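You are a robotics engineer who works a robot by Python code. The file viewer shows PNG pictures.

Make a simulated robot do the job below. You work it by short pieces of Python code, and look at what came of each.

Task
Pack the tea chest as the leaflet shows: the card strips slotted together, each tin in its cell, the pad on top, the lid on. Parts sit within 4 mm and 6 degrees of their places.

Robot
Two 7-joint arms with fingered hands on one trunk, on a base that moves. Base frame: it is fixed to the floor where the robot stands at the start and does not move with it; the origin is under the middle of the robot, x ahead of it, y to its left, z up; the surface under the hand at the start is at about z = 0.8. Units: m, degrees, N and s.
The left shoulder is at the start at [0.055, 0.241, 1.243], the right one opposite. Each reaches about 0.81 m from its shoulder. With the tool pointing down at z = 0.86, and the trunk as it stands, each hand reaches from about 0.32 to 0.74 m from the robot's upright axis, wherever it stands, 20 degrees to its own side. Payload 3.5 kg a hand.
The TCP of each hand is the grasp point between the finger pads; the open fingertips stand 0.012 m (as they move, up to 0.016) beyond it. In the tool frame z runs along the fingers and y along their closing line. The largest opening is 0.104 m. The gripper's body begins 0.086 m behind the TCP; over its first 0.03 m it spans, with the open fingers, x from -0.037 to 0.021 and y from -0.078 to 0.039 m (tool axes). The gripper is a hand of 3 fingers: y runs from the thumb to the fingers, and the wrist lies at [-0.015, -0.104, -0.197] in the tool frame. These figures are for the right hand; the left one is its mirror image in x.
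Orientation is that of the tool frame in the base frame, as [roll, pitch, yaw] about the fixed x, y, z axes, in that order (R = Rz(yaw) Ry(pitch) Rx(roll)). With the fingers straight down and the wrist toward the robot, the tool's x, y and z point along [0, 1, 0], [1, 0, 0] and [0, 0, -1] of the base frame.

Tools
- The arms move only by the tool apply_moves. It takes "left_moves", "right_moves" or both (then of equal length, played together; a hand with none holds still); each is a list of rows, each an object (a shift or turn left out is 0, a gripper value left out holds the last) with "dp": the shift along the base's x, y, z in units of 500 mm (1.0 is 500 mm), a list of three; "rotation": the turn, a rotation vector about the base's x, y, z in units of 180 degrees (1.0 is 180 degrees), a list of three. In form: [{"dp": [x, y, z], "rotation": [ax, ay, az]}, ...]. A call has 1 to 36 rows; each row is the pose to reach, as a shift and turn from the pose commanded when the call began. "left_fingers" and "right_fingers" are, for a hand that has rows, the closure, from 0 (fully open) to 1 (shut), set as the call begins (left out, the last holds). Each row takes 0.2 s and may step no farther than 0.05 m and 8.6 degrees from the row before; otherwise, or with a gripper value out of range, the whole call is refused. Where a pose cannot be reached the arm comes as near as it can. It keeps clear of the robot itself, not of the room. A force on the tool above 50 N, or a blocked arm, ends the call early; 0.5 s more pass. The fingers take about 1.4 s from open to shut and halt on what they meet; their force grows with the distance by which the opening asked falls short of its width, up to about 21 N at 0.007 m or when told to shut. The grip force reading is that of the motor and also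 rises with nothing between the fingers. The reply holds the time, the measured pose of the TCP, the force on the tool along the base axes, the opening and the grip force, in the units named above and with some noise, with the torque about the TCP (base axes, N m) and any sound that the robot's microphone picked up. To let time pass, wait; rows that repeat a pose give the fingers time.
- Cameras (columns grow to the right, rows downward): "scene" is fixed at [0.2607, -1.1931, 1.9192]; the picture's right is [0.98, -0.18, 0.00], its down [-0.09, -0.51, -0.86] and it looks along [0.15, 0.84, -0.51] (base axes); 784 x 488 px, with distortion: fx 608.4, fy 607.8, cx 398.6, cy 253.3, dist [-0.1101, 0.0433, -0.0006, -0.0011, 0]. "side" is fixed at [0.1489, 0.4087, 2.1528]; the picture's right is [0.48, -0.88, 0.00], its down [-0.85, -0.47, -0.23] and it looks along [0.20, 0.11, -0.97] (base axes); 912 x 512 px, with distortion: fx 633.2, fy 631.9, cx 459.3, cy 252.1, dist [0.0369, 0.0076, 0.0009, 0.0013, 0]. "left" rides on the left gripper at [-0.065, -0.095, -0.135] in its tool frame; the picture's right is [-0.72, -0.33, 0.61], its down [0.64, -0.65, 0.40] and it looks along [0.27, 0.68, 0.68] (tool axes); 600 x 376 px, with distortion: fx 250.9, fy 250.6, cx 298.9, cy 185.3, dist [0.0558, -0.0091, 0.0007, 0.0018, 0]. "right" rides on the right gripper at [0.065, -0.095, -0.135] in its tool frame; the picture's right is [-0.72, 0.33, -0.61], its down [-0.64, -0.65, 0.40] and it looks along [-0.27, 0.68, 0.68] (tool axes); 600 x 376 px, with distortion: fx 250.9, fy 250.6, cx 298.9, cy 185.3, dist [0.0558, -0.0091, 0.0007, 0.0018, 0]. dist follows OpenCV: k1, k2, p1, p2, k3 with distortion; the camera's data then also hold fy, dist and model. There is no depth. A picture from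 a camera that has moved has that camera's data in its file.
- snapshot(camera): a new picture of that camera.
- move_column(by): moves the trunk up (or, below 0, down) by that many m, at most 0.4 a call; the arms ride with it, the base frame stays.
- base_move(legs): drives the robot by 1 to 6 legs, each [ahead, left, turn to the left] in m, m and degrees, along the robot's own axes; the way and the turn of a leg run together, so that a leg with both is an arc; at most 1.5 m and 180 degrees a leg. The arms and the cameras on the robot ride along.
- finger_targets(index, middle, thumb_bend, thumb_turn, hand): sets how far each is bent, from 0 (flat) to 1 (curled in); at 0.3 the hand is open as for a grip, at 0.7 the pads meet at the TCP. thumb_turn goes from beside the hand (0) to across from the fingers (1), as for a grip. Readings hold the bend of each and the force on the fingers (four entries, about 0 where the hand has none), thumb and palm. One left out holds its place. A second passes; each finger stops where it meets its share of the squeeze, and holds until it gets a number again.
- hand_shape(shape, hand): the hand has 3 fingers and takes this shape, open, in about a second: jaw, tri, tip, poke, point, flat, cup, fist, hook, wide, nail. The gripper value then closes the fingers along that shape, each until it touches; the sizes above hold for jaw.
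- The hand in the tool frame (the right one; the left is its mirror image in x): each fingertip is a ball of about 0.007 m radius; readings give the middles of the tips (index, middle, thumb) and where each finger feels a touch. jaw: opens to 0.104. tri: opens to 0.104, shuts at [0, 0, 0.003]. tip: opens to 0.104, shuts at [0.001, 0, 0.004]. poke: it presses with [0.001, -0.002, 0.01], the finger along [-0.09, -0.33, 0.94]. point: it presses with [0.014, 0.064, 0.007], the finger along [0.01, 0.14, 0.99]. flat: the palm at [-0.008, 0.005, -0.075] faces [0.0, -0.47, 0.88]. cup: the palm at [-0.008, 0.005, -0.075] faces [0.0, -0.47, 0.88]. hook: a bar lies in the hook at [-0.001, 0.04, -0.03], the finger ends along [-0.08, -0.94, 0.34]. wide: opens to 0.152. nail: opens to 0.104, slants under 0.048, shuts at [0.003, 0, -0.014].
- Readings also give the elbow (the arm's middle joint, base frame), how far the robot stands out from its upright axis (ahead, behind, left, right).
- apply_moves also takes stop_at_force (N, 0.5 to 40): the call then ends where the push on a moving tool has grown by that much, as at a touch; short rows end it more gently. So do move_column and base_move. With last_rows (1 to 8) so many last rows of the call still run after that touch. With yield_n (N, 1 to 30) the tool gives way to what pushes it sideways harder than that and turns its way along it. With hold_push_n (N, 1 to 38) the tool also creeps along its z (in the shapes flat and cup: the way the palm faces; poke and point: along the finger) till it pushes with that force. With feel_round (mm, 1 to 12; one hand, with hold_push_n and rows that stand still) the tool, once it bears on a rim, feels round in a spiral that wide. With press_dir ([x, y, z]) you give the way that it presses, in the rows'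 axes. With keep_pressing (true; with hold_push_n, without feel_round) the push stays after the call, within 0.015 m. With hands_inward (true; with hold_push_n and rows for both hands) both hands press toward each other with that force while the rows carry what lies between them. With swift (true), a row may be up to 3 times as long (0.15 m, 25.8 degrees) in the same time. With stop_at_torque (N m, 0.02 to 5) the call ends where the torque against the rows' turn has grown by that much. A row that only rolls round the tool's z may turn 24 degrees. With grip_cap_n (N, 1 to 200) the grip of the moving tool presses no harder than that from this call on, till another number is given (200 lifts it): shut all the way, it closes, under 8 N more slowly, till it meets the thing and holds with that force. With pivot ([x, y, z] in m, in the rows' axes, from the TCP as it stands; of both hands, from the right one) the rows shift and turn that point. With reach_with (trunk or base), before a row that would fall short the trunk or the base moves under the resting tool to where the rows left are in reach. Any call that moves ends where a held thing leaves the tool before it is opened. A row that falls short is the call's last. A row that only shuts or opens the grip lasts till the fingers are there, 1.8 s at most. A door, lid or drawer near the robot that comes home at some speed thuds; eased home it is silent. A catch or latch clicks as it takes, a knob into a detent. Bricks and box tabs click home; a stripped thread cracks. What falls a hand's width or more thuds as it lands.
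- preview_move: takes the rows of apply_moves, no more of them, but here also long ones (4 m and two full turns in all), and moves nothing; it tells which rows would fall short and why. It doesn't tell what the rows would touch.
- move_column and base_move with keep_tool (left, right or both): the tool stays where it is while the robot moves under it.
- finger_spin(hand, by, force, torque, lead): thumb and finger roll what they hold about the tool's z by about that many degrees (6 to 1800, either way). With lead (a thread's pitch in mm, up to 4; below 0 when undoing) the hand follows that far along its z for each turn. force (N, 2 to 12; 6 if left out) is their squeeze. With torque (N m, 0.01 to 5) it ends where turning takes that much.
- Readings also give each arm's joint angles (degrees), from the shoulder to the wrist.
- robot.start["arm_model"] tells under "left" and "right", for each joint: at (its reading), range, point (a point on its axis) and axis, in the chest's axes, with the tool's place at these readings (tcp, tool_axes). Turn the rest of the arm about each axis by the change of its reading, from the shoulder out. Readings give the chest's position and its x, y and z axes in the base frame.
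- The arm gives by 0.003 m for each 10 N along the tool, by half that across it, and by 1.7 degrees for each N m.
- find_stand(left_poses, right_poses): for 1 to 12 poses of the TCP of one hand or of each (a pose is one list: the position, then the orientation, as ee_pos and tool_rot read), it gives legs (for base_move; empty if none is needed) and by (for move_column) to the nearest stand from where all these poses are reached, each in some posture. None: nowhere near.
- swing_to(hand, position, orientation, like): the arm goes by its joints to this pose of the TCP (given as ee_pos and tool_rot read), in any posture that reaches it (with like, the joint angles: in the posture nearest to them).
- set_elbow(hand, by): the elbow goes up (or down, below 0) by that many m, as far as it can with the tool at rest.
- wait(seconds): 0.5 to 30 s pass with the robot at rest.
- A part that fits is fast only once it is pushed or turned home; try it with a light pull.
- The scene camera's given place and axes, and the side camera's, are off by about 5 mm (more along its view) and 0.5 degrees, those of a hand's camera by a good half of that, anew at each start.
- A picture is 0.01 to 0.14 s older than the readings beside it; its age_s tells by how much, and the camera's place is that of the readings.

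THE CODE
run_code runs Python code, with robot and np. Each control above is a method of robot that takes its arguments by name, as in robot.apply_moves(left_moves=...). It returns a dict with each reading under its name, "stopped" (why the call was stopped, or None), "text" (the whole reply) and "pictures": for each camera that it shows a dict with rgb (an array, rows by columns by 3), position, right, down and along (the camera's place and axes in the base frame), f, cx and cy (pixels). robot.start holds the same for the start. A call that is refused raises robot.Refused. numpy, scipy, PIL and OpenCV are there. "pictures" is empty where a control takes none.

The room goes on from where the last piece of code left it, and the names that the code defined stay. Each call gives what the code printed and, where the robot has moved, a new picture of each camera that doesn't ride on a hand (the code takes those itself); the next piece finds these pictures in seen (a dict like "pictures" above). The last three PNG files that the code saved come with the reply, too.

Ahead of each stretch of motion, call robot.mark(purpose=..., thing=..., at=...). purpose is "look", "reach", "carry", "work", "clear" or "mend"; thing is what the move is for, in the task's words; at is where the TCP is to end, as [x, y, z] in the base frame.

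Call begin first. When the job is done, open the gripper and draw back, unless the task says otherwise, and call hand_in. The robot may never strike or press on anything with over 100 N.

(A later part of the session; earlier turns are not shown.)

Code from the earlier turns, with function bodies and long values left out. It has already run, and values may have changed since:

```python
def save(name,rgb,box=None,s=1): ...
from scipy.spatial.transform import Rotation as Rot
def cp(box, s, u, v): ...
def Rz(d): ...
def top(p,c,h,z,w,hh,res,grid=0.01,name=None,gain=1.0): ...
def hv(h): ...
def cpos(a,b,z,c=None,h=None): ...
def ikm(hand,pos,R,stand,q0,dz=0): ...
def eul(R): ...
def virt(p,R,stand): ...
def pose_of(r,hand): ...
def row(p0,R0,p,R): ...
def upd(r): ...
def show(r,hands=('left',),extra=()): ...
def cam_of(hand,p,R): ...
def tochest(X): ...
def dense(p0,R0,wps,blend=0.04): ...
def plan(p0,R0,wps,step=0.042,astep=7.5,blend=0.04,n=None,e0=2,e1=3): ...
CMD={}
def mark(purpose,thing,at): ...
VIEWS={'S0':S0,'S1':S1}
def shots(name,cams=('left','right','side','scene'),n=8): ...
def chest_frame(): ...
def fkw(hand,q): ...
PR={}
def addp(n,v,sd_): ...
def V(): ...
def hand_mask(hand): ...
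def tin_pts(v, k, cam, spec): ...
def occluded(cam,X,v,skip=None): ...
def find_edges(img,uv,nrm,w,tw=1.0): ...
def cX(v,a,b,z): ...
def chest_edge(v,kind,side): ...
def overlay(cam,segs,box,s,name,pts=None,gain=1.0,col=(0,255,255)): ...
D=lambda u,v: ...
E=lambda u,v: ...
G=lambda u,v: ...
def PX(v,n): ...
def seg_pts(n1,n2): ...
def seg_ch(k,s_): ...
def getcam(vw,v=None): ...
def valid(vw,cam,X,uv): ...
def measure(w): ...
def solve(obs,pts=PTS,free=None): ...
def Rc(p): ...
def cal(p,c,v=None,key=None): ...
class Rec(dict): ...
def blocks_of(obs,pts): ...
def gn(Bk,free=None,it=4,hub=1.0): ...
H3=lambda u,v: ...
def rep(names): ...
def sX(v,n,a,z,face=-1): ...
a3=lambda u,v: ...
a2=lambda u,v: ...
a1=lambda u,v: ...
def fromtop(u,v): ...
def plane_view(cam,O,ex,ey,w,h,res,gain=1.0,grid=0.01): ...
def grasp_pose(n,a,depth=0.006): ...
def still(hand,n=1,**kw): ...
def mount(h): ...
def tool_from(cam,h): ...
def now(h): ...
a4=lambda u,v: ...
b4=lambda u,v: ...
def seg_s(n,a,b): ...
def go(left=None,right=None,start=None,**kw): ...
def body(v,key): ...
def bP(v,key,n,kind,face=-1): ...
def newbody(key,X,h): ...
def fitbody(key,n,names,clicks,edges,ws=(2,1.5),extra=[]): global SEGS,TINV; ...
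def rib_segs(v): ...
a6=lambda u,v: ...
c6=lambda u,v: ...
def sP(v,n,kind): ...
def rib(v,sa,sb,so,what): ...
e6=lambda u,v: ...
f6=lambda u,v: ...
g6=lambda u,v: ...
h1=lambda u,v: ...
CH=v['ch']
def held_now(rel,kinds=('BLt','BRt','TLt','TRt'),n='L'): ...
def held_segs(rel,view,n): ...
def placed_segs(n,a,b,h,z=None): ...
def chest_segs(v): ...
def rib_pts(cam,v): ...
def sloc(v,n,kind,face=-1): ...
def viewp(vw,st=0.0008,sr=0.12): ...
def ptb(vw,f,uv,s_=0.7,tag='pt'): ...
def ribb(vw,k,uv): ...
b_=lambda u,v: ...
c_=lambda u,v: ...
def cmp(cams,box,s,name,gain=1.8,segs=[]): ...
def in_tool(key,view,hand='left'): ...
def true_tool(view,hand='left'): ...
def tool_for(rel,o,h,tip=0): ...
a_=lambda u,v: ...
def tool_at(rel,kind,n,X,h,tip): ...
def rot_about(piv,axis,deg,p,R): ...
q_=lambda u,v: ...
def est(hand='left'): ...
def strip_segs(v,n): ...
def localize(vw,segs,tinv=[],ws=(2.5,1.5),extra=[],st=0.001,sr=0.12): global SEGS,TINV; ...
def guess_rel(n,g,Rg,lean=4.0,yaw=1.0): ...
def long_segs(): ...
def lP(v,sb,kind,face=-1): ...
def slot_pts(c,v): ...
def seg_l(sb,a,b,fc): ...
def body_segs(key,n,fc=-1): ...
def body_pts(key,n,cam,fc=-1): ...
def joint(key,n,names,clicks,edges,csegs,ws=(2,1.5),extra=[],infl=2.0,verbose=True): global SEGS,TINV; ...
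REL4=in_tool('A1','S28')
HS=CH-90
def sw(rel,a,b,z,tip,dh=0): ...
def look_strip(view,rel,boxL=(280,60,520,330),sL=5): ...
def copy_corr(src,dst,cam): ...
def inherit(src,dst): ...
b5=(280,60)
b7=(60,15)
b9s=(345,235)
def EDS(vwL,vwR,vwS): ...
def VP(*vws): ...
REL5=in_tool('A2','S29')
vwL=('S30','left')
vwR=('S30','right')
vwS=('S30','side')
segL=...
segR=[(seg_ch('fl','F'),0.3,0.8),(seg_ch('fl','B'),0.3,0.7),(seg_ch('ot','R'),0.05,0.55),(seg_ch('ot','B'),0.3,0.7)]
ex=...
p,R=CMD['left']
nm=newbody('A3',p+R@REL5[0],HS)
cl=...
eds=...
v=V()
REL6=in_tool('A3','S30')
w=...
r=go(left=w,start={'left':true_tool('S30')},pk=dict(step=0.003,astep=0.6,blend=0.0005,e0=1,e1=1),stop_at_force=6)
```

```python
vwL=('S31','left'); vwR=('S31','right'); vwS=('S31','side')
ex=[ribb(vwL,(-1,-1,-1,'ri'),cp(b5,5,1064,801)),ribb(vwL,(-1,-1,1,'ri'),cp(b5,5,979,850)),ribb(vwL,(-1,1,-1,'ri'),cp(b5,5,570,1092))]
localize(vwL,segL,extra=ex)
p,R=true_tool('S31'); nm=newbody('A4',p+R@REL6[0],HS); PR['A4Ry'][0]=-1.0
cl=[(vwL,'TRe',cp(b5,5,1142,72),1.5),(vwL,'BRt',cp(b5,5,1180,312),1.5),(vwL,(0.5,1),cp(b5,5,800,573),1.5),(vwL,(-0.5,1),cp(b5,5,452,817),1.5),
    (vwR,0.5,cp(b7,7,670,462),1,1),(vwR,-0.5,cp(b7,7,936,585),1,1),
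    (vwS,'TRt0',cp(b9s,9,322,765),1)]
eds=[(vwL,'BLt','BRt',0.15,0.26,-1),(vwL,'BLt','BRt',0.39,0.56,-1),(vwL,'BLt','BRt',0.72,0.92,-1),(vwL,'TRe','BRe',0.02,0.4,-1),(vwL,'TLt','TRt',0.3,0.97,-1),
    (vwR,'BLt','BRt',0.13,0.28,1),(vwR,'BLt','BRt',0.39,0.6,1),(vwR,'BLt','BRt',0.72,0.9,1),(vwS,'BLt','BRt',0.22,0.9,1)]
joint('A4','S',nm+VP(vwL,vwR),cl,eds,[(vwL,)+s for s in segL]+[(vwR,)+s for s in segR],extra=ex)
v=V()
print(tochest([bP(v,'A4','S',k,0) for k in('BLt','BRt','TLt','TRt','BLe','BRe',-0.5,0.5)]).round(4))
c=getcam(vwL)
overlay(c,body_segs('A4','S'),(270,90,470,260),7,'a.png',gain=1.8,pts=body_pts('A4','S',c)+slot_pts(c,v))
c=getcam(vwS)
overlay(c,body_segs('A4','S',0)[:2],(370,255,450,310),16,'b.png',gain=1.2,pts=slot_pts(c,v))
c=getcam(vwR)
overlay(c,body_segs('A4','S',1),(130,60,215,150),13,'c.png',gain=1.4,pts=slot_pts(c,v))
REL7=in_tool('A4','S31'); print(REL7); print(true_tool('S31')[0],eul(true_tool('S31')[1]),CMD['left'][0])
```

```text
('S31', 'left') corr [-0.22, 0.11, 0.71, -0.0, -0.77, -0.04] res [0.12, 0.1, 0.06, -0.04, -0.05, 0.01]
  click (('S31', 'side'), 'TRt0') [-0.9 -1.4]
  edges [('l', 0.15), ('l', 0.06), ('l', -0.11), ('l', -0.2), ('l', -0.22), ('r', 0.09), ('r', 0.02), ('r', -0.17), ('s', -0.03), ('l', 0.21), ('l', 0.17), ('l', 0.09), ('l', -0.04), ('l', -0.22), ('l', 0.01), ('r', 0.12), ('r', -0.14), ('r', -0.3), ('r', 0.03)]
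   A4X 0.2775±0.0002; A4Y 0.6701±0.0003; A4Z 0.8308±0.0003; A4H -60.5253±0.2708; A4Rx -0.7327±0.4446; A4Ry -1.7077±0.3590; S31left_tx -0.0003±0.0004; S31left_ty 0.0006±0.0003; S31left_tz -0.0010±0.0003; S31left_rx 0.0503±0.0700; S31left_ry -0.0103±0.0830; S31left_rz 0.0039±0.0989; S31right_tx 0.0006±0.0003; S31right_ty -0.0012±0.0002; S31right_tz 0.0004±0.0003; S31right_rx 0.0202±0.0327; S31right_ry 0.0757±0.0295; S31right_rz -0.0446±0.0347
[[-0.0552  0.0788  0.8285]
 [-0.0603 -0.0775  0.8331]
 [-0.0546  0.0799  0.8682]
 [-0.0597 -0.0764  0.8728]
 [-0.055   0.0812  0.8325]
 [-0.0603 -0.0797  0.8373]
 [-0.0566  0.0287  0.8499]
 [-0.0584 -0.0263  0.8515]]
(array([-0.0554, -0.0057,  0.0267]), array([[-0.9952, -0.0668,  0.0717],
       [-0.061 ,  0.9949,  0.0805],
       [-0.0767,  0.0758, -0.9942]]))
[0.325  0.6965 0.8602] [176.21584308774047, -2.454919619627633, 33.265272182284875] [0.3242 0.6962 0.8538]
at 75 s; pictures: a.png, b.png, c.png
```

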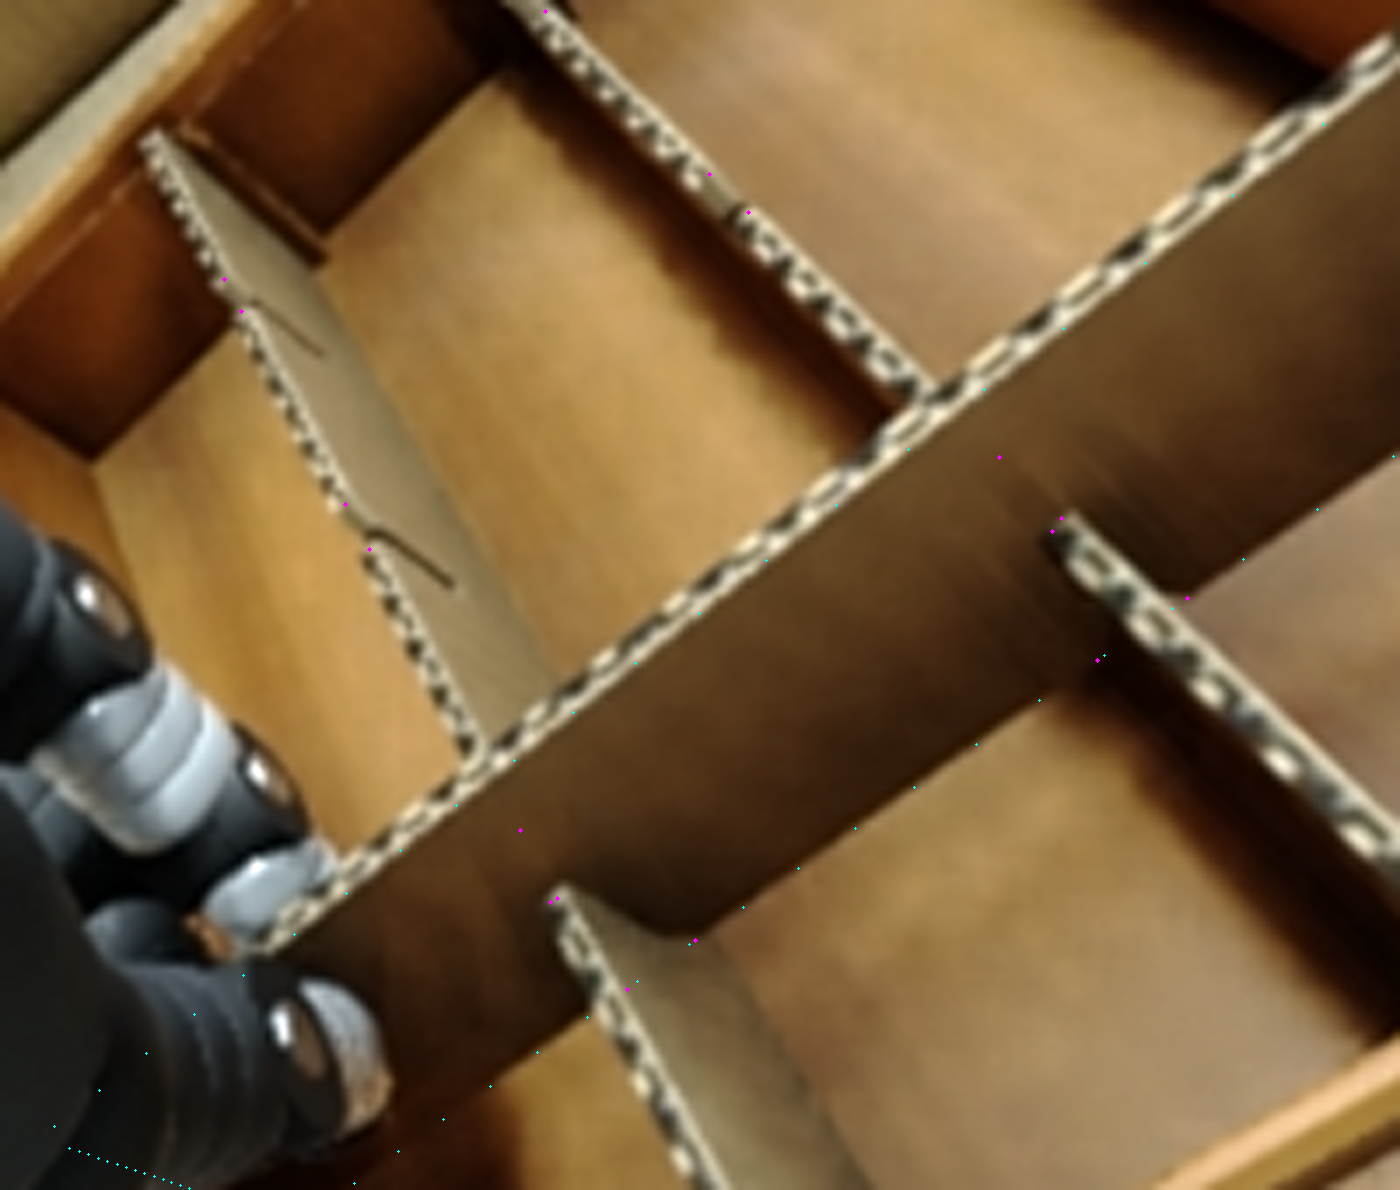

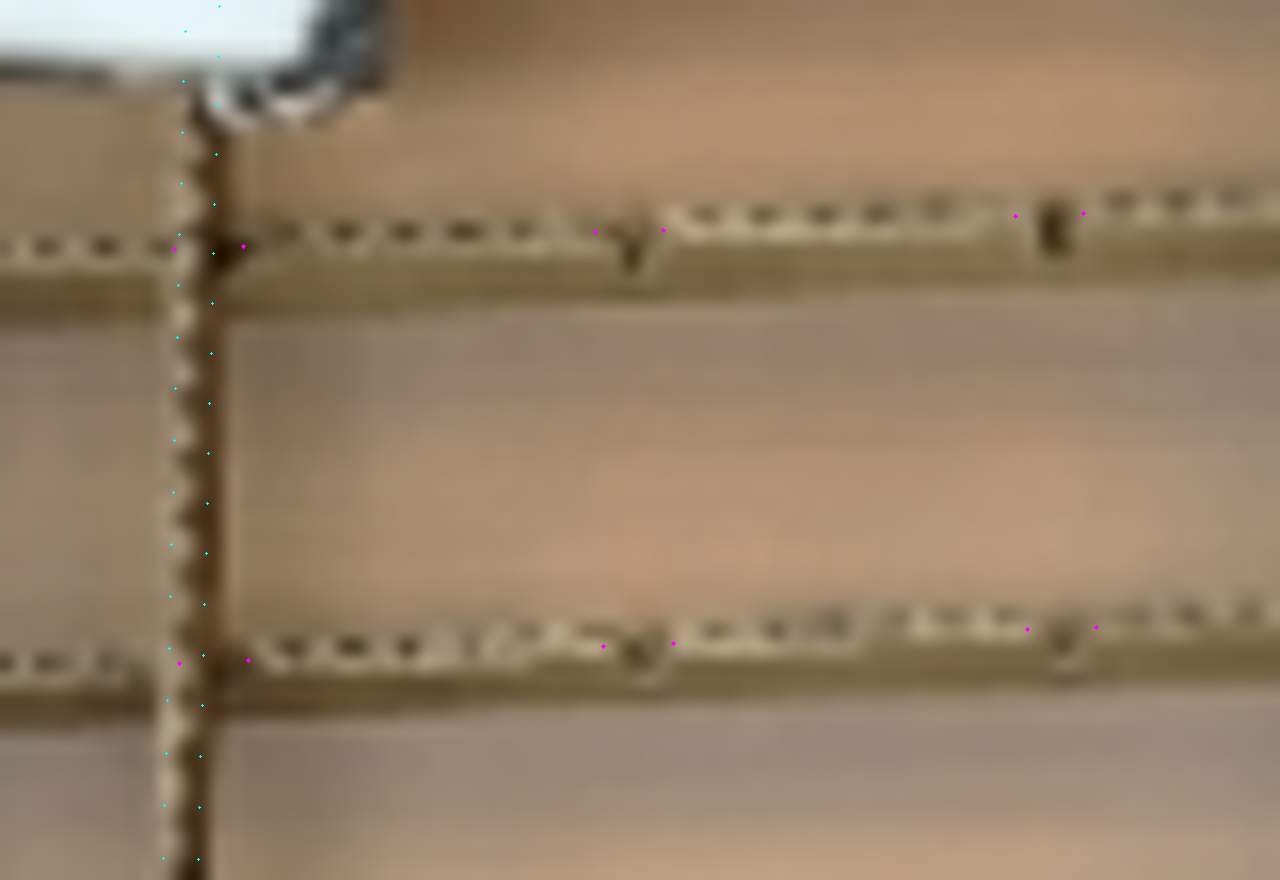

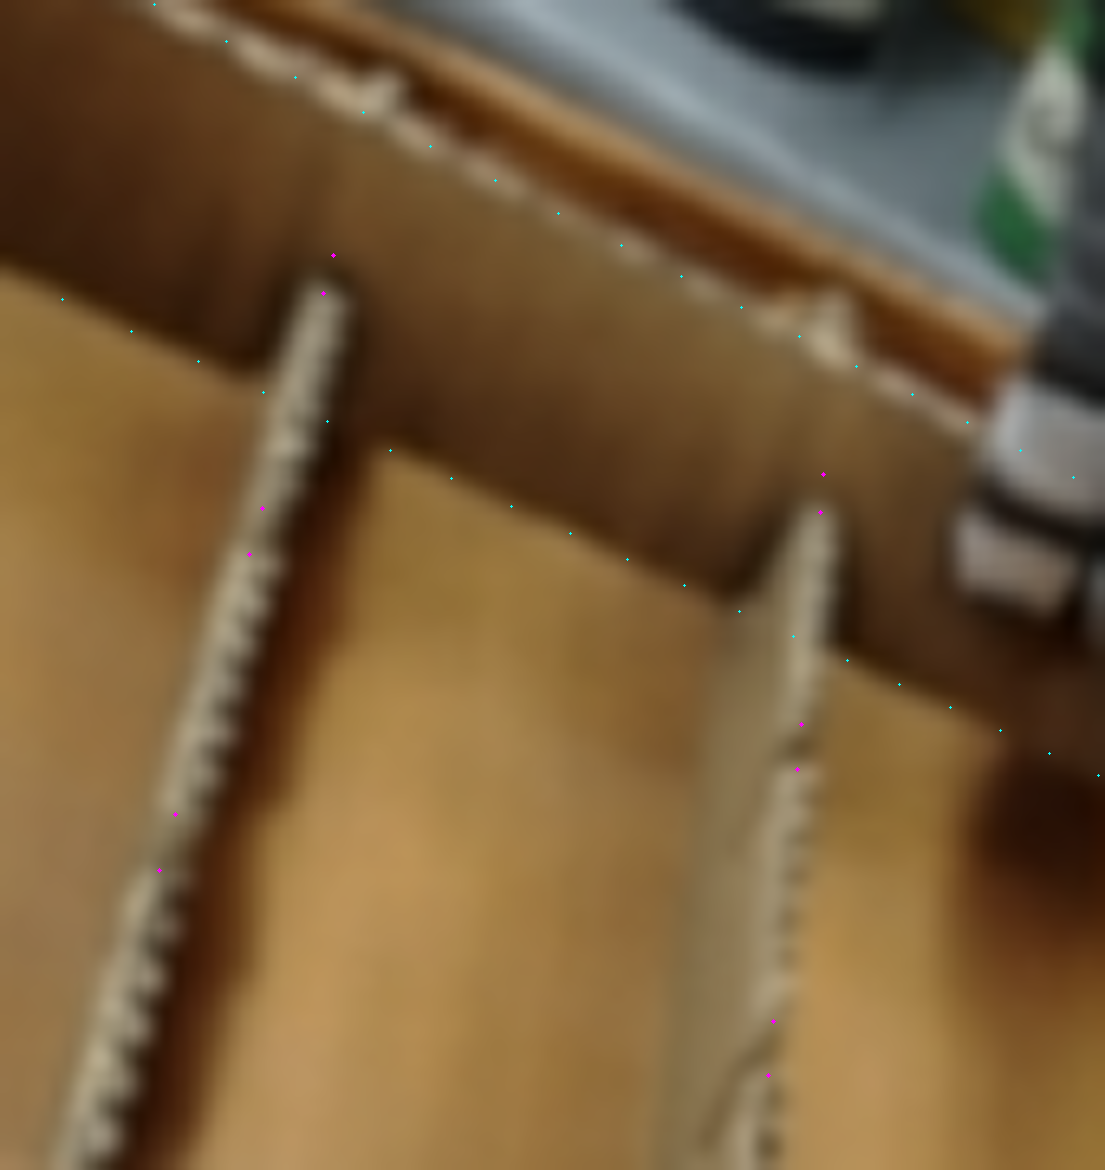

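```python
def where(rel,p,R,kinds=('BLe',-0.5,0.5,'BRe')):
    v=V(); return tochest([p+R@(rel[0]+rel[1]@sloc(v,'S',k,0)) for k in kinds]).round(4)
p,R=true_tool('S31')
print(where(REL4,p,R)); print(where(REL7,p,R))
p1,R1=rot_about(p,hv(CH-90),-2.0,p,R); p1=p1+[0,0,0.003]
print(where(REL4,p1,R1)); print(where(REL7,p1,R1))
```

```text
[[-0.0551  0.0828  0.8342]
 [-0.0538  0.0291  0.8473]
 [-0.0528 -0.0259  0.8444]
 [-0.0522 -0.0779  0.8258]]
[[-0.055   0.0812  0.8325]
 [-0.0566  0.0287  0.8499]
 [-0.0584 -0.0263  0.8515]
 [-0.0603 -0.0797  0.8373]]
[[-0.0551  0.0819  0.8363]
 [-0.0538  0.0287  0.8512]
 [-0.0528 -0.0264  0.8502]
 [-0.0522 -0.079   0.8335]]
[[-0.055   0.0802  0.8346]
 [-0.0566  0.0284  0.8538]
 [-0.0584 -0.0266  0.8573]
 [-0.0603 -0.0804  0.845 ]]
at 75 s; pictures: none, as the robot has not moved
```

```python
p1=p1+hv(CH-90)*0.0004
mark('mend','short strip 1',p1)
r=go(left=[(p1,R1)],start={'left':true_tool('S31')},pk=dict(step=0.003,astep=1.0,e0=1,e1=1))
show(r)
shots('S32',('left','right','side')); inherit('S31','S32')
def refit(view,key,relguess,ex_clicks=None,tipg=None):
    vwL=(view,'left'); vwR=(view,'right'); vwS=(view,'side')
    localize(vwL,segL)
    p,R=true_tool(view); nm=newbody(key,p+R@relguess[0],HS)
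    Rb=R@relguess[1]; H=np.degrees(np.arctan2(Rb[1,0],Rb[0,0]))+90; rv=Rot.from_matrix(Rz(H-90).T@Rb).as_rotvec(degrees=True)
    PR[key+'H'][0]=H; PR[key+'Rx'][0]=rv[0]; PR[key+'Ry'][0]=rv[1]
    return nm
nm=refit('S32','A5',REL7)
v=V()
overlay(getcam(('S32','left')),body_segs('A5','S'),(280,60,530,330),5,'a.png',gain=1.8,pts=slot_pts(getcam(('S32','left')),v))
overlay(getcam(('S32','right')),body_segs('A5','S',1),(60,15,250,165),7,'b.png',gain=1.4)
c=getcam(('S32','side')); overlay(c,body_segs('A5','S',0)[:2],(360,245,440,330),14,'c.png',gain=1.2,pts=slot_pts(c,v))
```

```text
t 76.4 stopped: None
  left [0.3245, 0.6942, 0.8646] [176.3, -0.5, 33.3] F [1.1, -0.6, -0.1] T [0.01, -0.03, -0.02] w 0.0003 gf 12.1 ff [6.3, 4.6, 0.1, 0.0, 10.8, 0.0]
   q [28.1, 34.2, -33.6, 104.2, 59.9, -66.2, -29.4] elb [0.0203, 0.9173, 1.0181]
  # left joints allow a turn about the tool's z of: [170.0, -110.0]
('S32', 'left') corr [0.66, 0.08, 0.43, 0.08, 0.38, 0.03] res [0.11, 0.01, -0.02, -0.07, -0.02, 0.01]
at 76 s; pictures: scene, side, a.png, b.png, c.png
```

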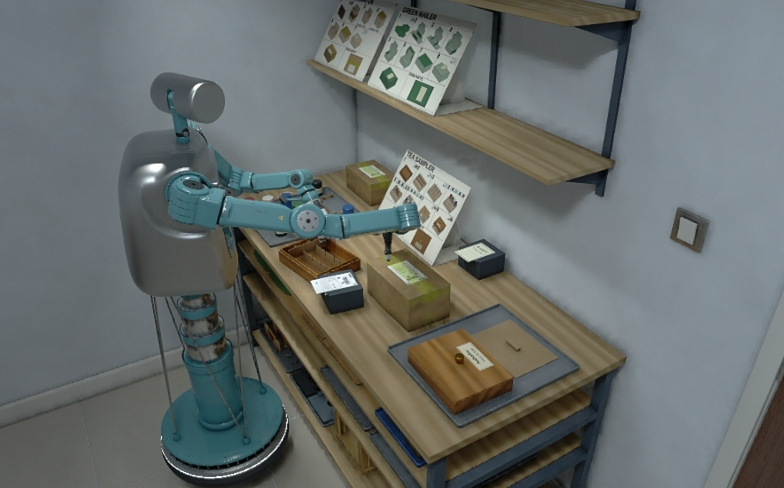

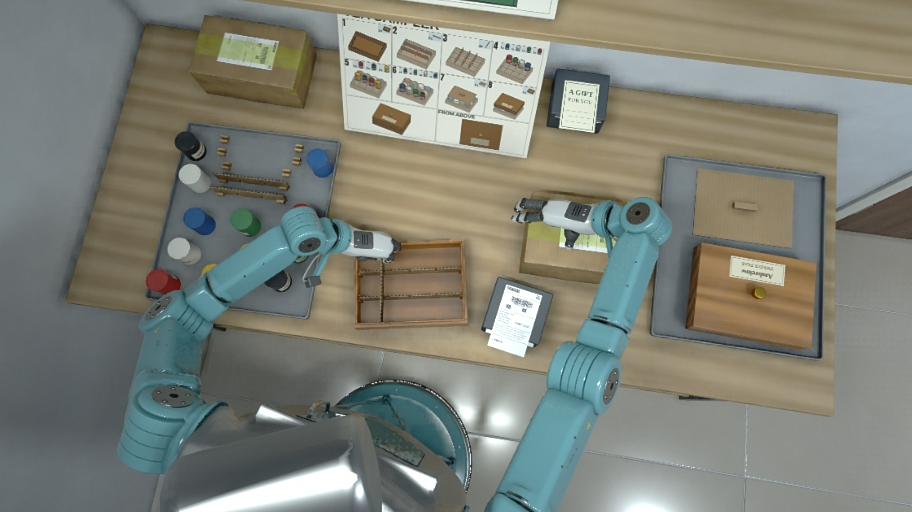

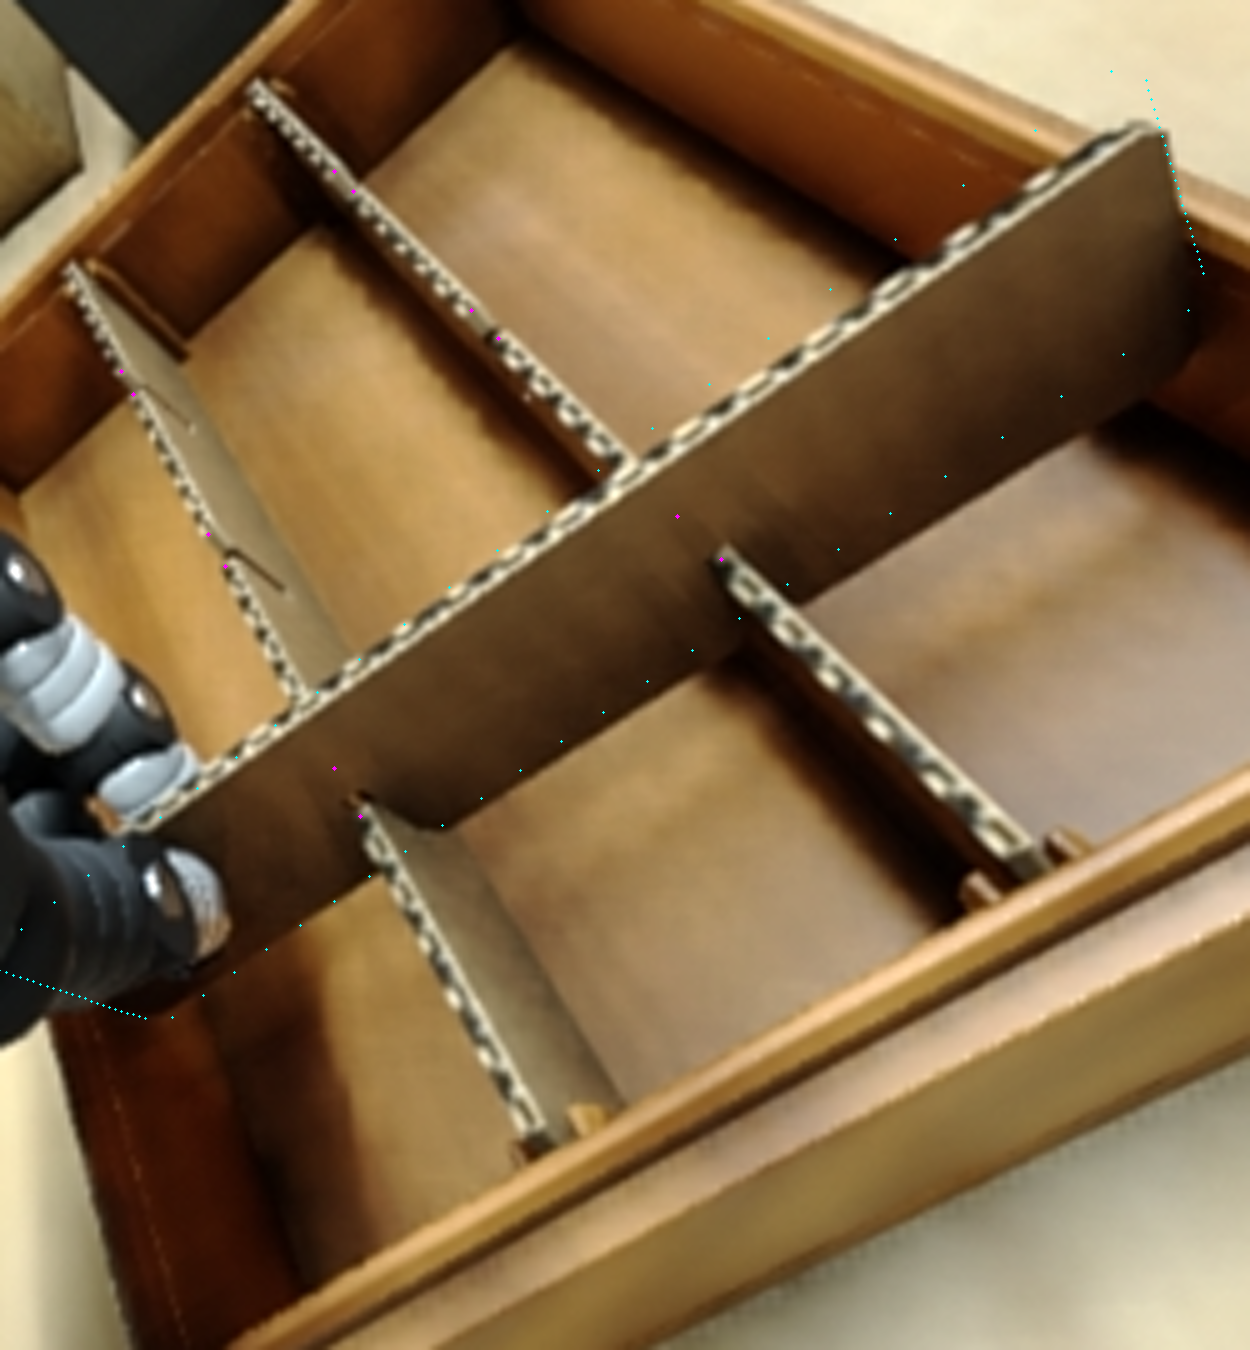

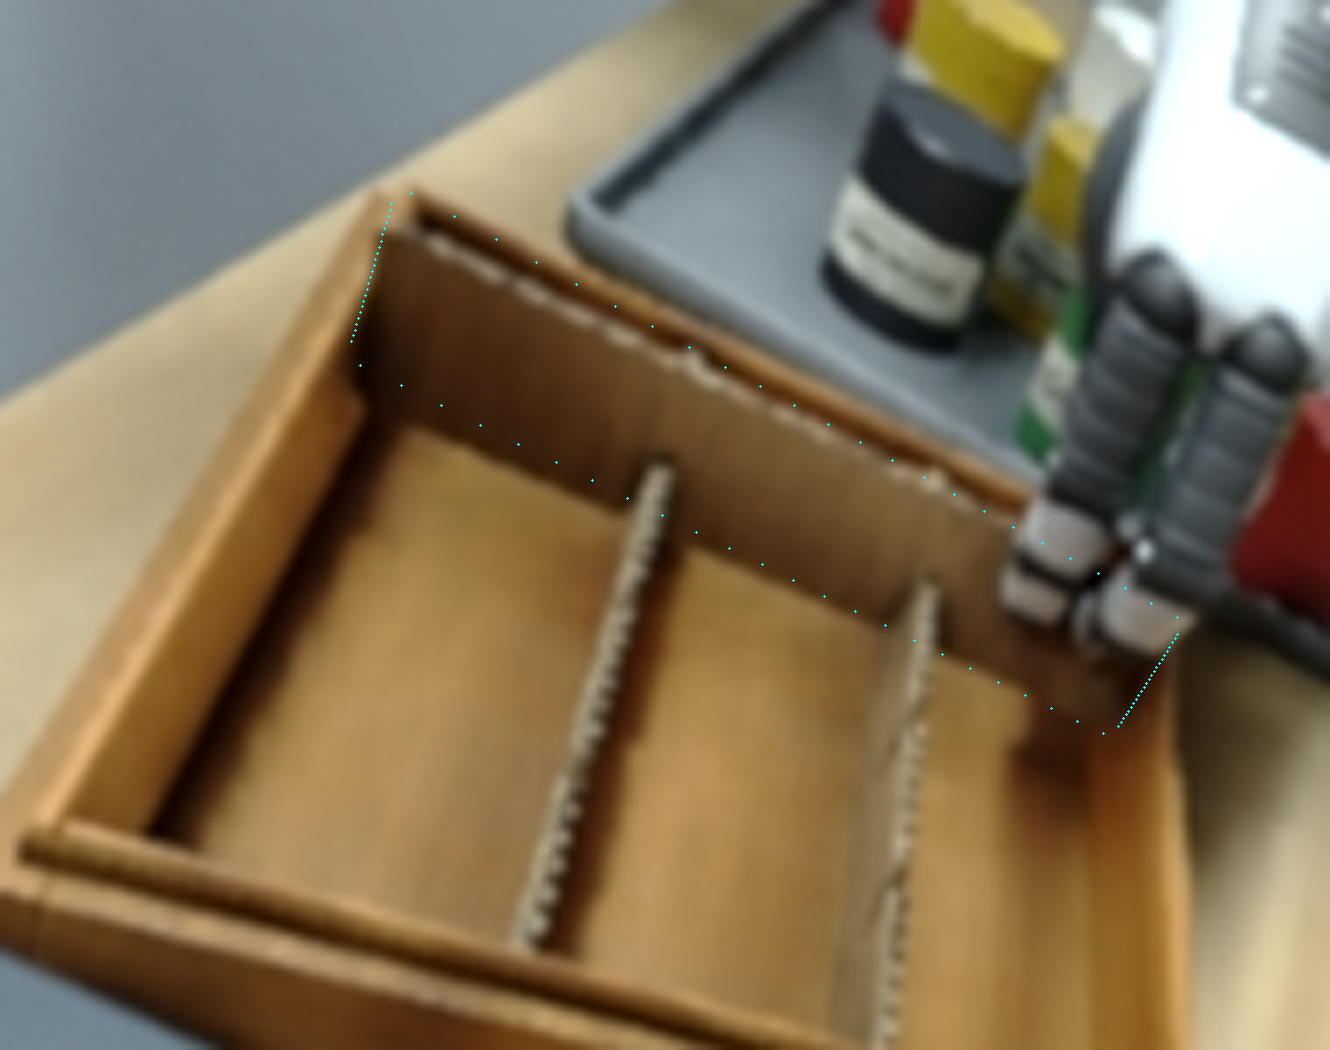

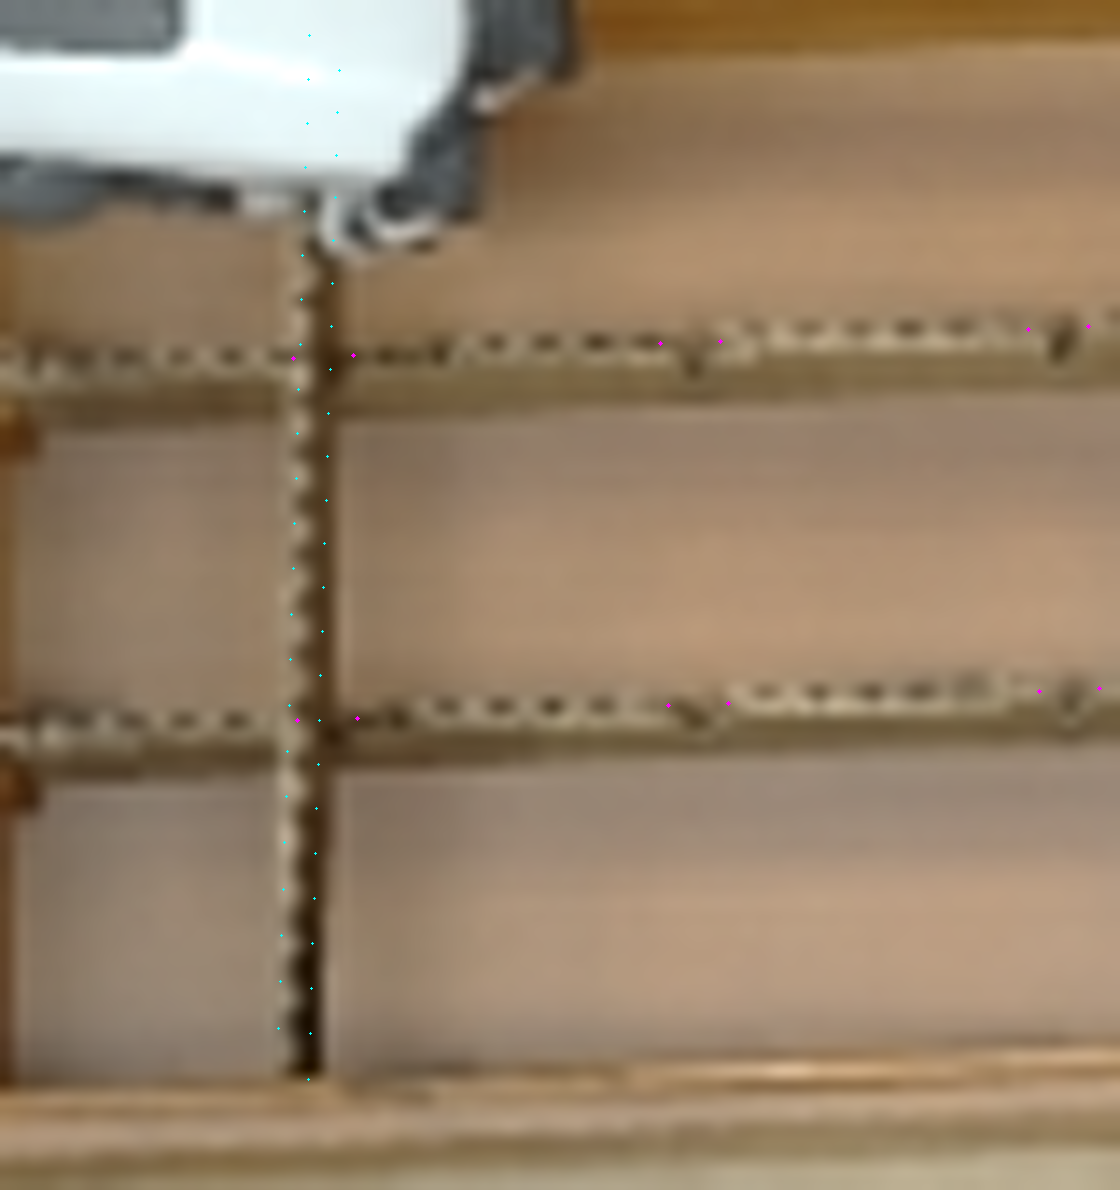

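```python
vwL=('S32','left'); vwR=('S32','right'); vwS=('S32','side')
for k in VP(vwR): PR[k][2]/=0.3
ex=[ribb(vwL,(-1,-1,-1,'ri'),cp(b5,5,1066,841)),ribb(vwL,(-1,-1,1,'ri'),cp(b5,5,980,885)),ribb(vwL,(-1,1,-1,'ri'),cp(b5,5,586,1116))]
localize(vwR,segR); localize(vwL,segL,extra=ex)
PR['A5Ry'][0]=-0.7; PR['A5Z'][0]=0.8325
cl=[(vwL,'TRe',cp(b5,5,1166,133),1.5),(vwL,'BRt',cp(b5,5,1186,365),1.5),(vwL,(0.5,1),cp(b5,5,808,603),1.5),(vwL,(-0.5,1),cp(b5,5,447,826),1.5),(vwL,-0.5,cp(b5,5,353,797),1.5),
    (vwR,0.5,cp(b7,7,664,458),1,1),(vwR,-0.5,cp(b7,7,932,577),1,1)]
def EDS2(vwL,vwR,vwS): return [(vwL,'BLt','BRt',0.15,0.26,-1),(vwL,'BLt','BRt',0.39,0.56,-1),(vwL,'BLt','BRt',0.72,0.92,-1),(vwL,'TRe','BRe',0.02,0.4,-1),(vwL,'TLt','TRt',0.3,0.97,-1),
    (vwR,'BLt','BRt',0.13,0.28,1),(vwR,'BLt','BRt',0.39,0.6,1),(vwR,'BLt','BRt',0.72,0.9,1),(vwS,'BLt','BRt',0.22,0.9,1)]
joint('A5','S',nm+VP(vwL,vwR),cl,EDS2(vwL,vwR,vwS),[(vwL,)+s for s in segL]+[(vwR,)+s for s in segR],extra=ex)
v=V()
print(tochest([bP(v,'A5','S',k,0) for k in('BLt','BRt','TLt','TRt','BLe','BRe',-0.5,0.5)]).round(4))
c=getcam(vwL)
overlay(c,body_segs('A5','S'),(300,80,530,270),6,'a.png',gain=1.8,pts=body_pts('A5','S',c)+slot_pts(c,v))
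save('b.png',np.clip(VIEWS['S32']['left']['rgbf']*2.0,0,255),(335,150,445,245),12)
REL8=in_tool('A5','S32'); print(REL8); print(true_tool('S32')[0],eul(true_tool('S32')[1]),CMD['left'][0])
r=upd(robot.wait(seconds=0.5)) if False else None
```

```text
('S32', 'right') corr [0.55, 0.05, -0.86, 0.08, 0.76, 0.04] res [-0.03, -0.07, -0.06, 0.22]
('S32', 'left') corr [0.61, 0.08, 0.63, 0.06, 0.03, 0.03] res [0.13, 0.03, -0.01, -0.07, -0.03, -0.01]
  click (('S32', 'left'), (-1, -1, 1, 'ri')) [ 1.7 -0.4]
  click (('S32', 'left'), (-1, 1, -1, 'ri')) [-1.7  0.1]
  edges [('l', 0.26), ('l', 0.07), ('l', -0.22), ('l', -0.35), ('l', -0.53), ('r', -0.2), ('r', -0.12), ('r', -0.03), ('s', 0.02), ('l', 0.26), ('l', 0.01), ('l', -0.07), ('l', -0.15), ('l', -0.24), ('l', 0.0), ('r', -0.04), ('r', -0.1), ('r', -0.26), ('r', 0.2)]
   A5X 0.2774±0.0002; A5Y 0.6693±0.0003; A5Z 0.8331±0.0004; A5H -60.8318±0.2759; A5Rx -0.8036±0.4461; A5Ry 0.1520±0.3777; S32left_tx 0.0004±0.0004; S32left_ty 0.0004±0.0003; S32left_tz -0.0003±0.0003; S32left_rx 0.0116±0.0718; S32left_ry 0.0487±0.0848; S32left_rz 0.0755±0.0998; S32right_tx 0.0006±0.0007; S32right_ty -0.0008±0.0006; S32right_tz 0.0006±0.0008; S32right_rx 0.0078±0.0979; S32right_ry 0.0683±0.0891; S32right_rz 0.0413±0.1098
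[[-0.0541  0.0783  0.8333]
 [-0.0601 -0.0781  0.8329]
 [-0.0536  0.0781  0.873 ]
 [-0.0596 -0.0782  0.8726]
 [-0.054   0.0805  0.8374]
 [-0.0601 -0.0804  0.837 ]
 [-0.0558  0.0275  0.853 ]
 [-0.0579 -0.0275  0.8529]]
(array([-0.054 , -0.0057,  0.0309]), array([[-0.9974, -0.0711,  0.0074],
       [-0.0703,  0.9944,  0.0786],
       [-0.0129,  0.0779, -0.9969]]))
[0.3243 0.6956 0.8649] [176.2824043073192, -0.6303095906107474, 33.24041706148865] [0.3252 0.6962 0.8632]
at 76 s; pictures: a.png, b.png
```

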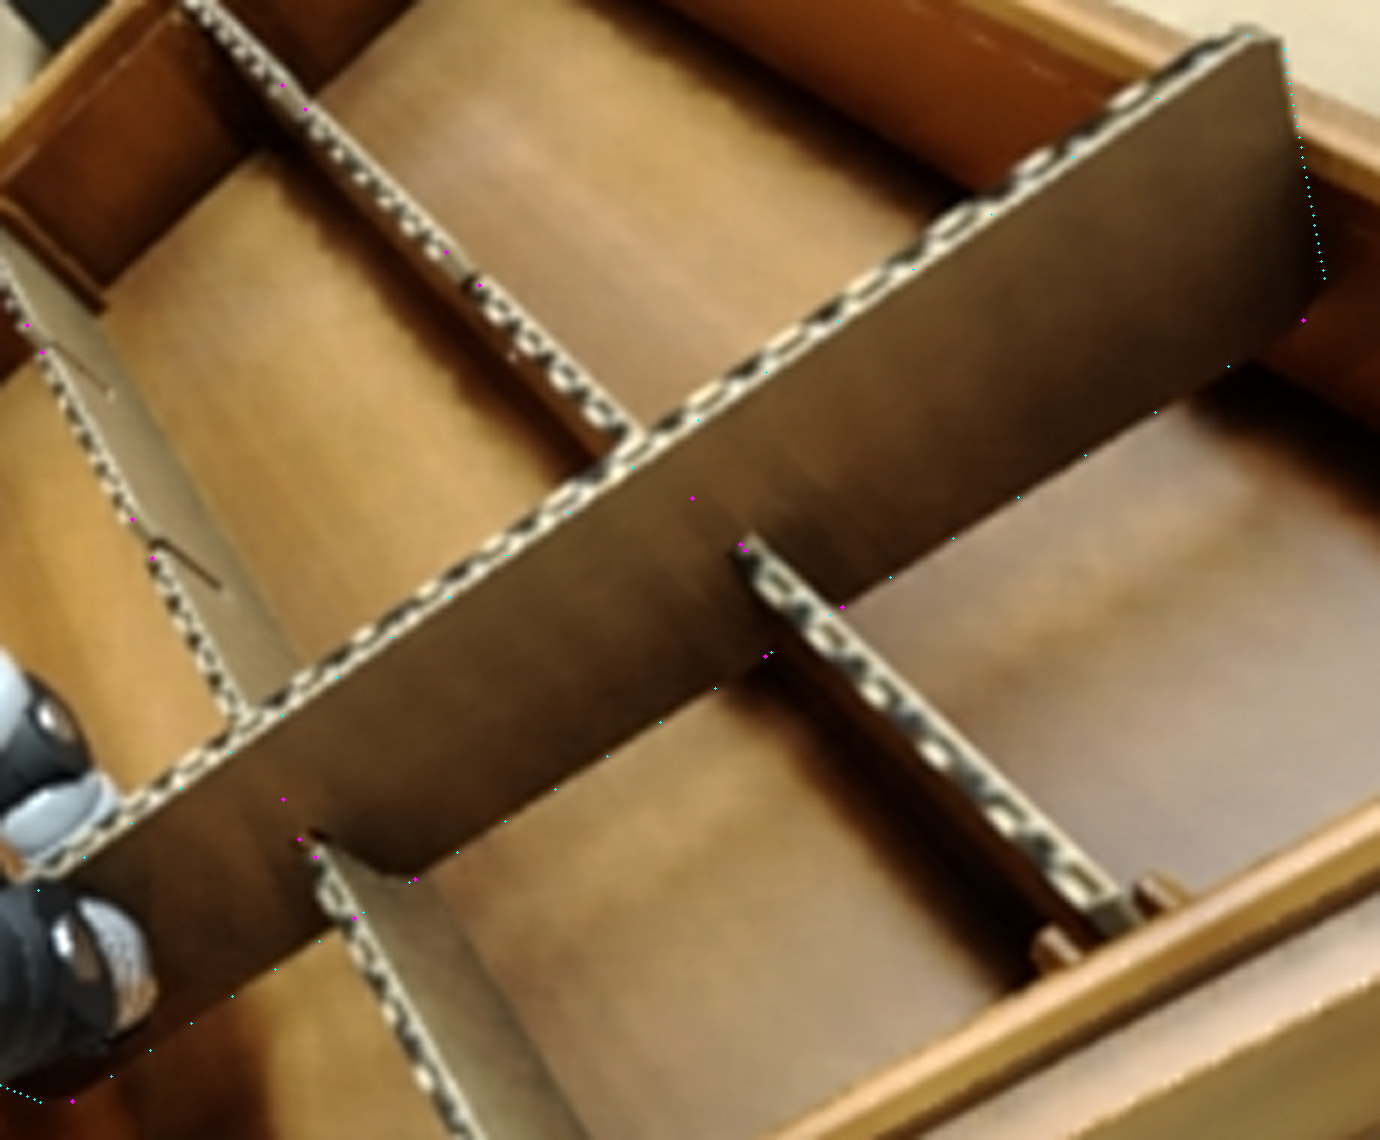

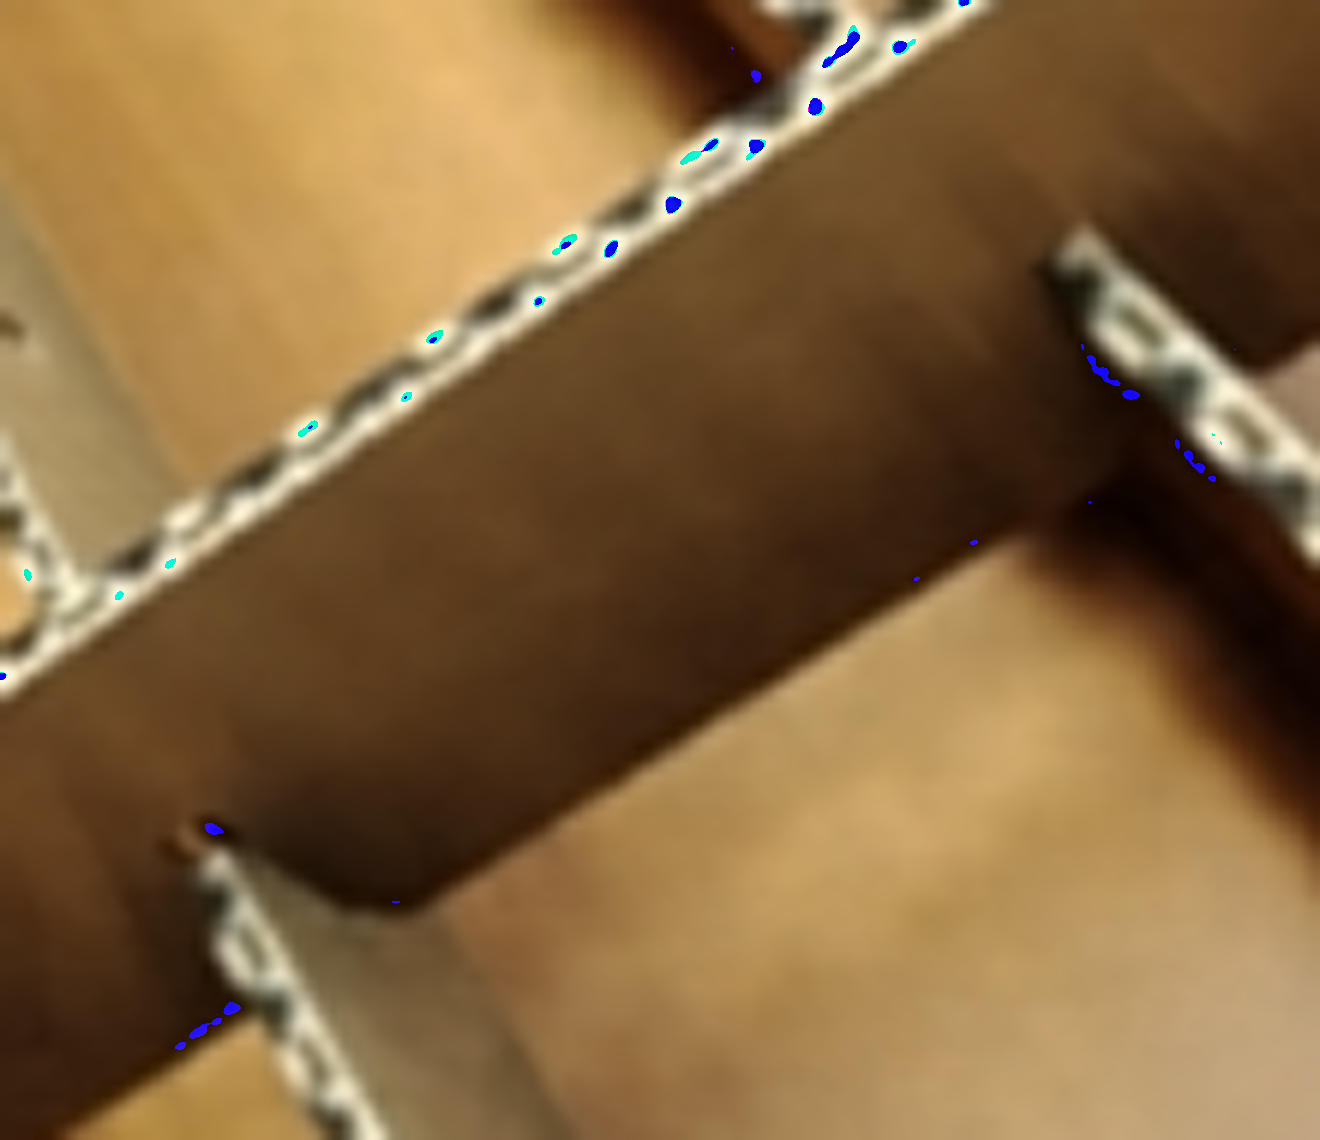

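```python
p,R=true_tool('S32')
p1,R1=rot_about(p,[0,0,1],1.5,p,R); p1=p1+hv(CH)*0.0008+hv(CH-90)*0.0003
print(where(REL8,p1,R1))
mark('mend','short strip 1',p1)
r=go(left=[(p1,R1)],start={'left':(p,R)},pk=dict(step=0.003,astep=1.0,e0=1,e1=1))
show(r)
shots('S33',('left','right','side'))
nm=refit('S33','A6',REL8); localize(('S33','right'),segR)
v=V()
overlay(getcam(('S33','left')),body_segs('A6','S'),(280,60,530,330),5,'a.png',gain=1.8,pts=slot_pts(getcam(('S33','left')),v))
overlay(getcam(('S33','right')),body_segs('A6','S',1),(60,15,250,165),7,'b.png',gain=1.4)
c=getcam(('S33','side')); overlay(c,body_segs('A6','S',0)[:2],(360,245,440,330),14,'c.png',gain=1.2,pts=slot_pts(c,v))
```

```text
[[-0.0544  0.0813  0.8374]
 [-0.0548  0.0283  0.853 ]
 [-0.0555 -0.0267  0.8529]
 [-0.0563 -0.0796  0.837 ]]
t 77.2 stopped: None
  left [0.3257, 0.6946, 0.864] [176.2, -0.5, 34.7] F [-0.5, 0.1, 0.5] T [-0.01, 0.02, 0.01] w 0.0003 gf 12.0 ff [6.4, 4.5, 0.0, 0.1, 11.1, 0.0]
   q [27.9, 33.9, -33.4, 104.4, 58.8, -65.9, -28.0] elb [0.0199, 0.9162, 1.013]
  # left joints allow a turn about the tool's z of: [170.0, -110.0]
('S33', 'left') corr [0.73, -0.44, -0.93, -0.05, -0.55, -0.13] res [-0.04, -0.16, -0.02, 0.18, 0.76, -0.83]
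('S33', 'right') corr [0.55, 0.06, -0.88, 0.08, 0.64, 0.04] res [0.01, -0.1, -0.04, 0.16]
at 77 s; pictures: scene, side, a.png, b.png, c.png
```

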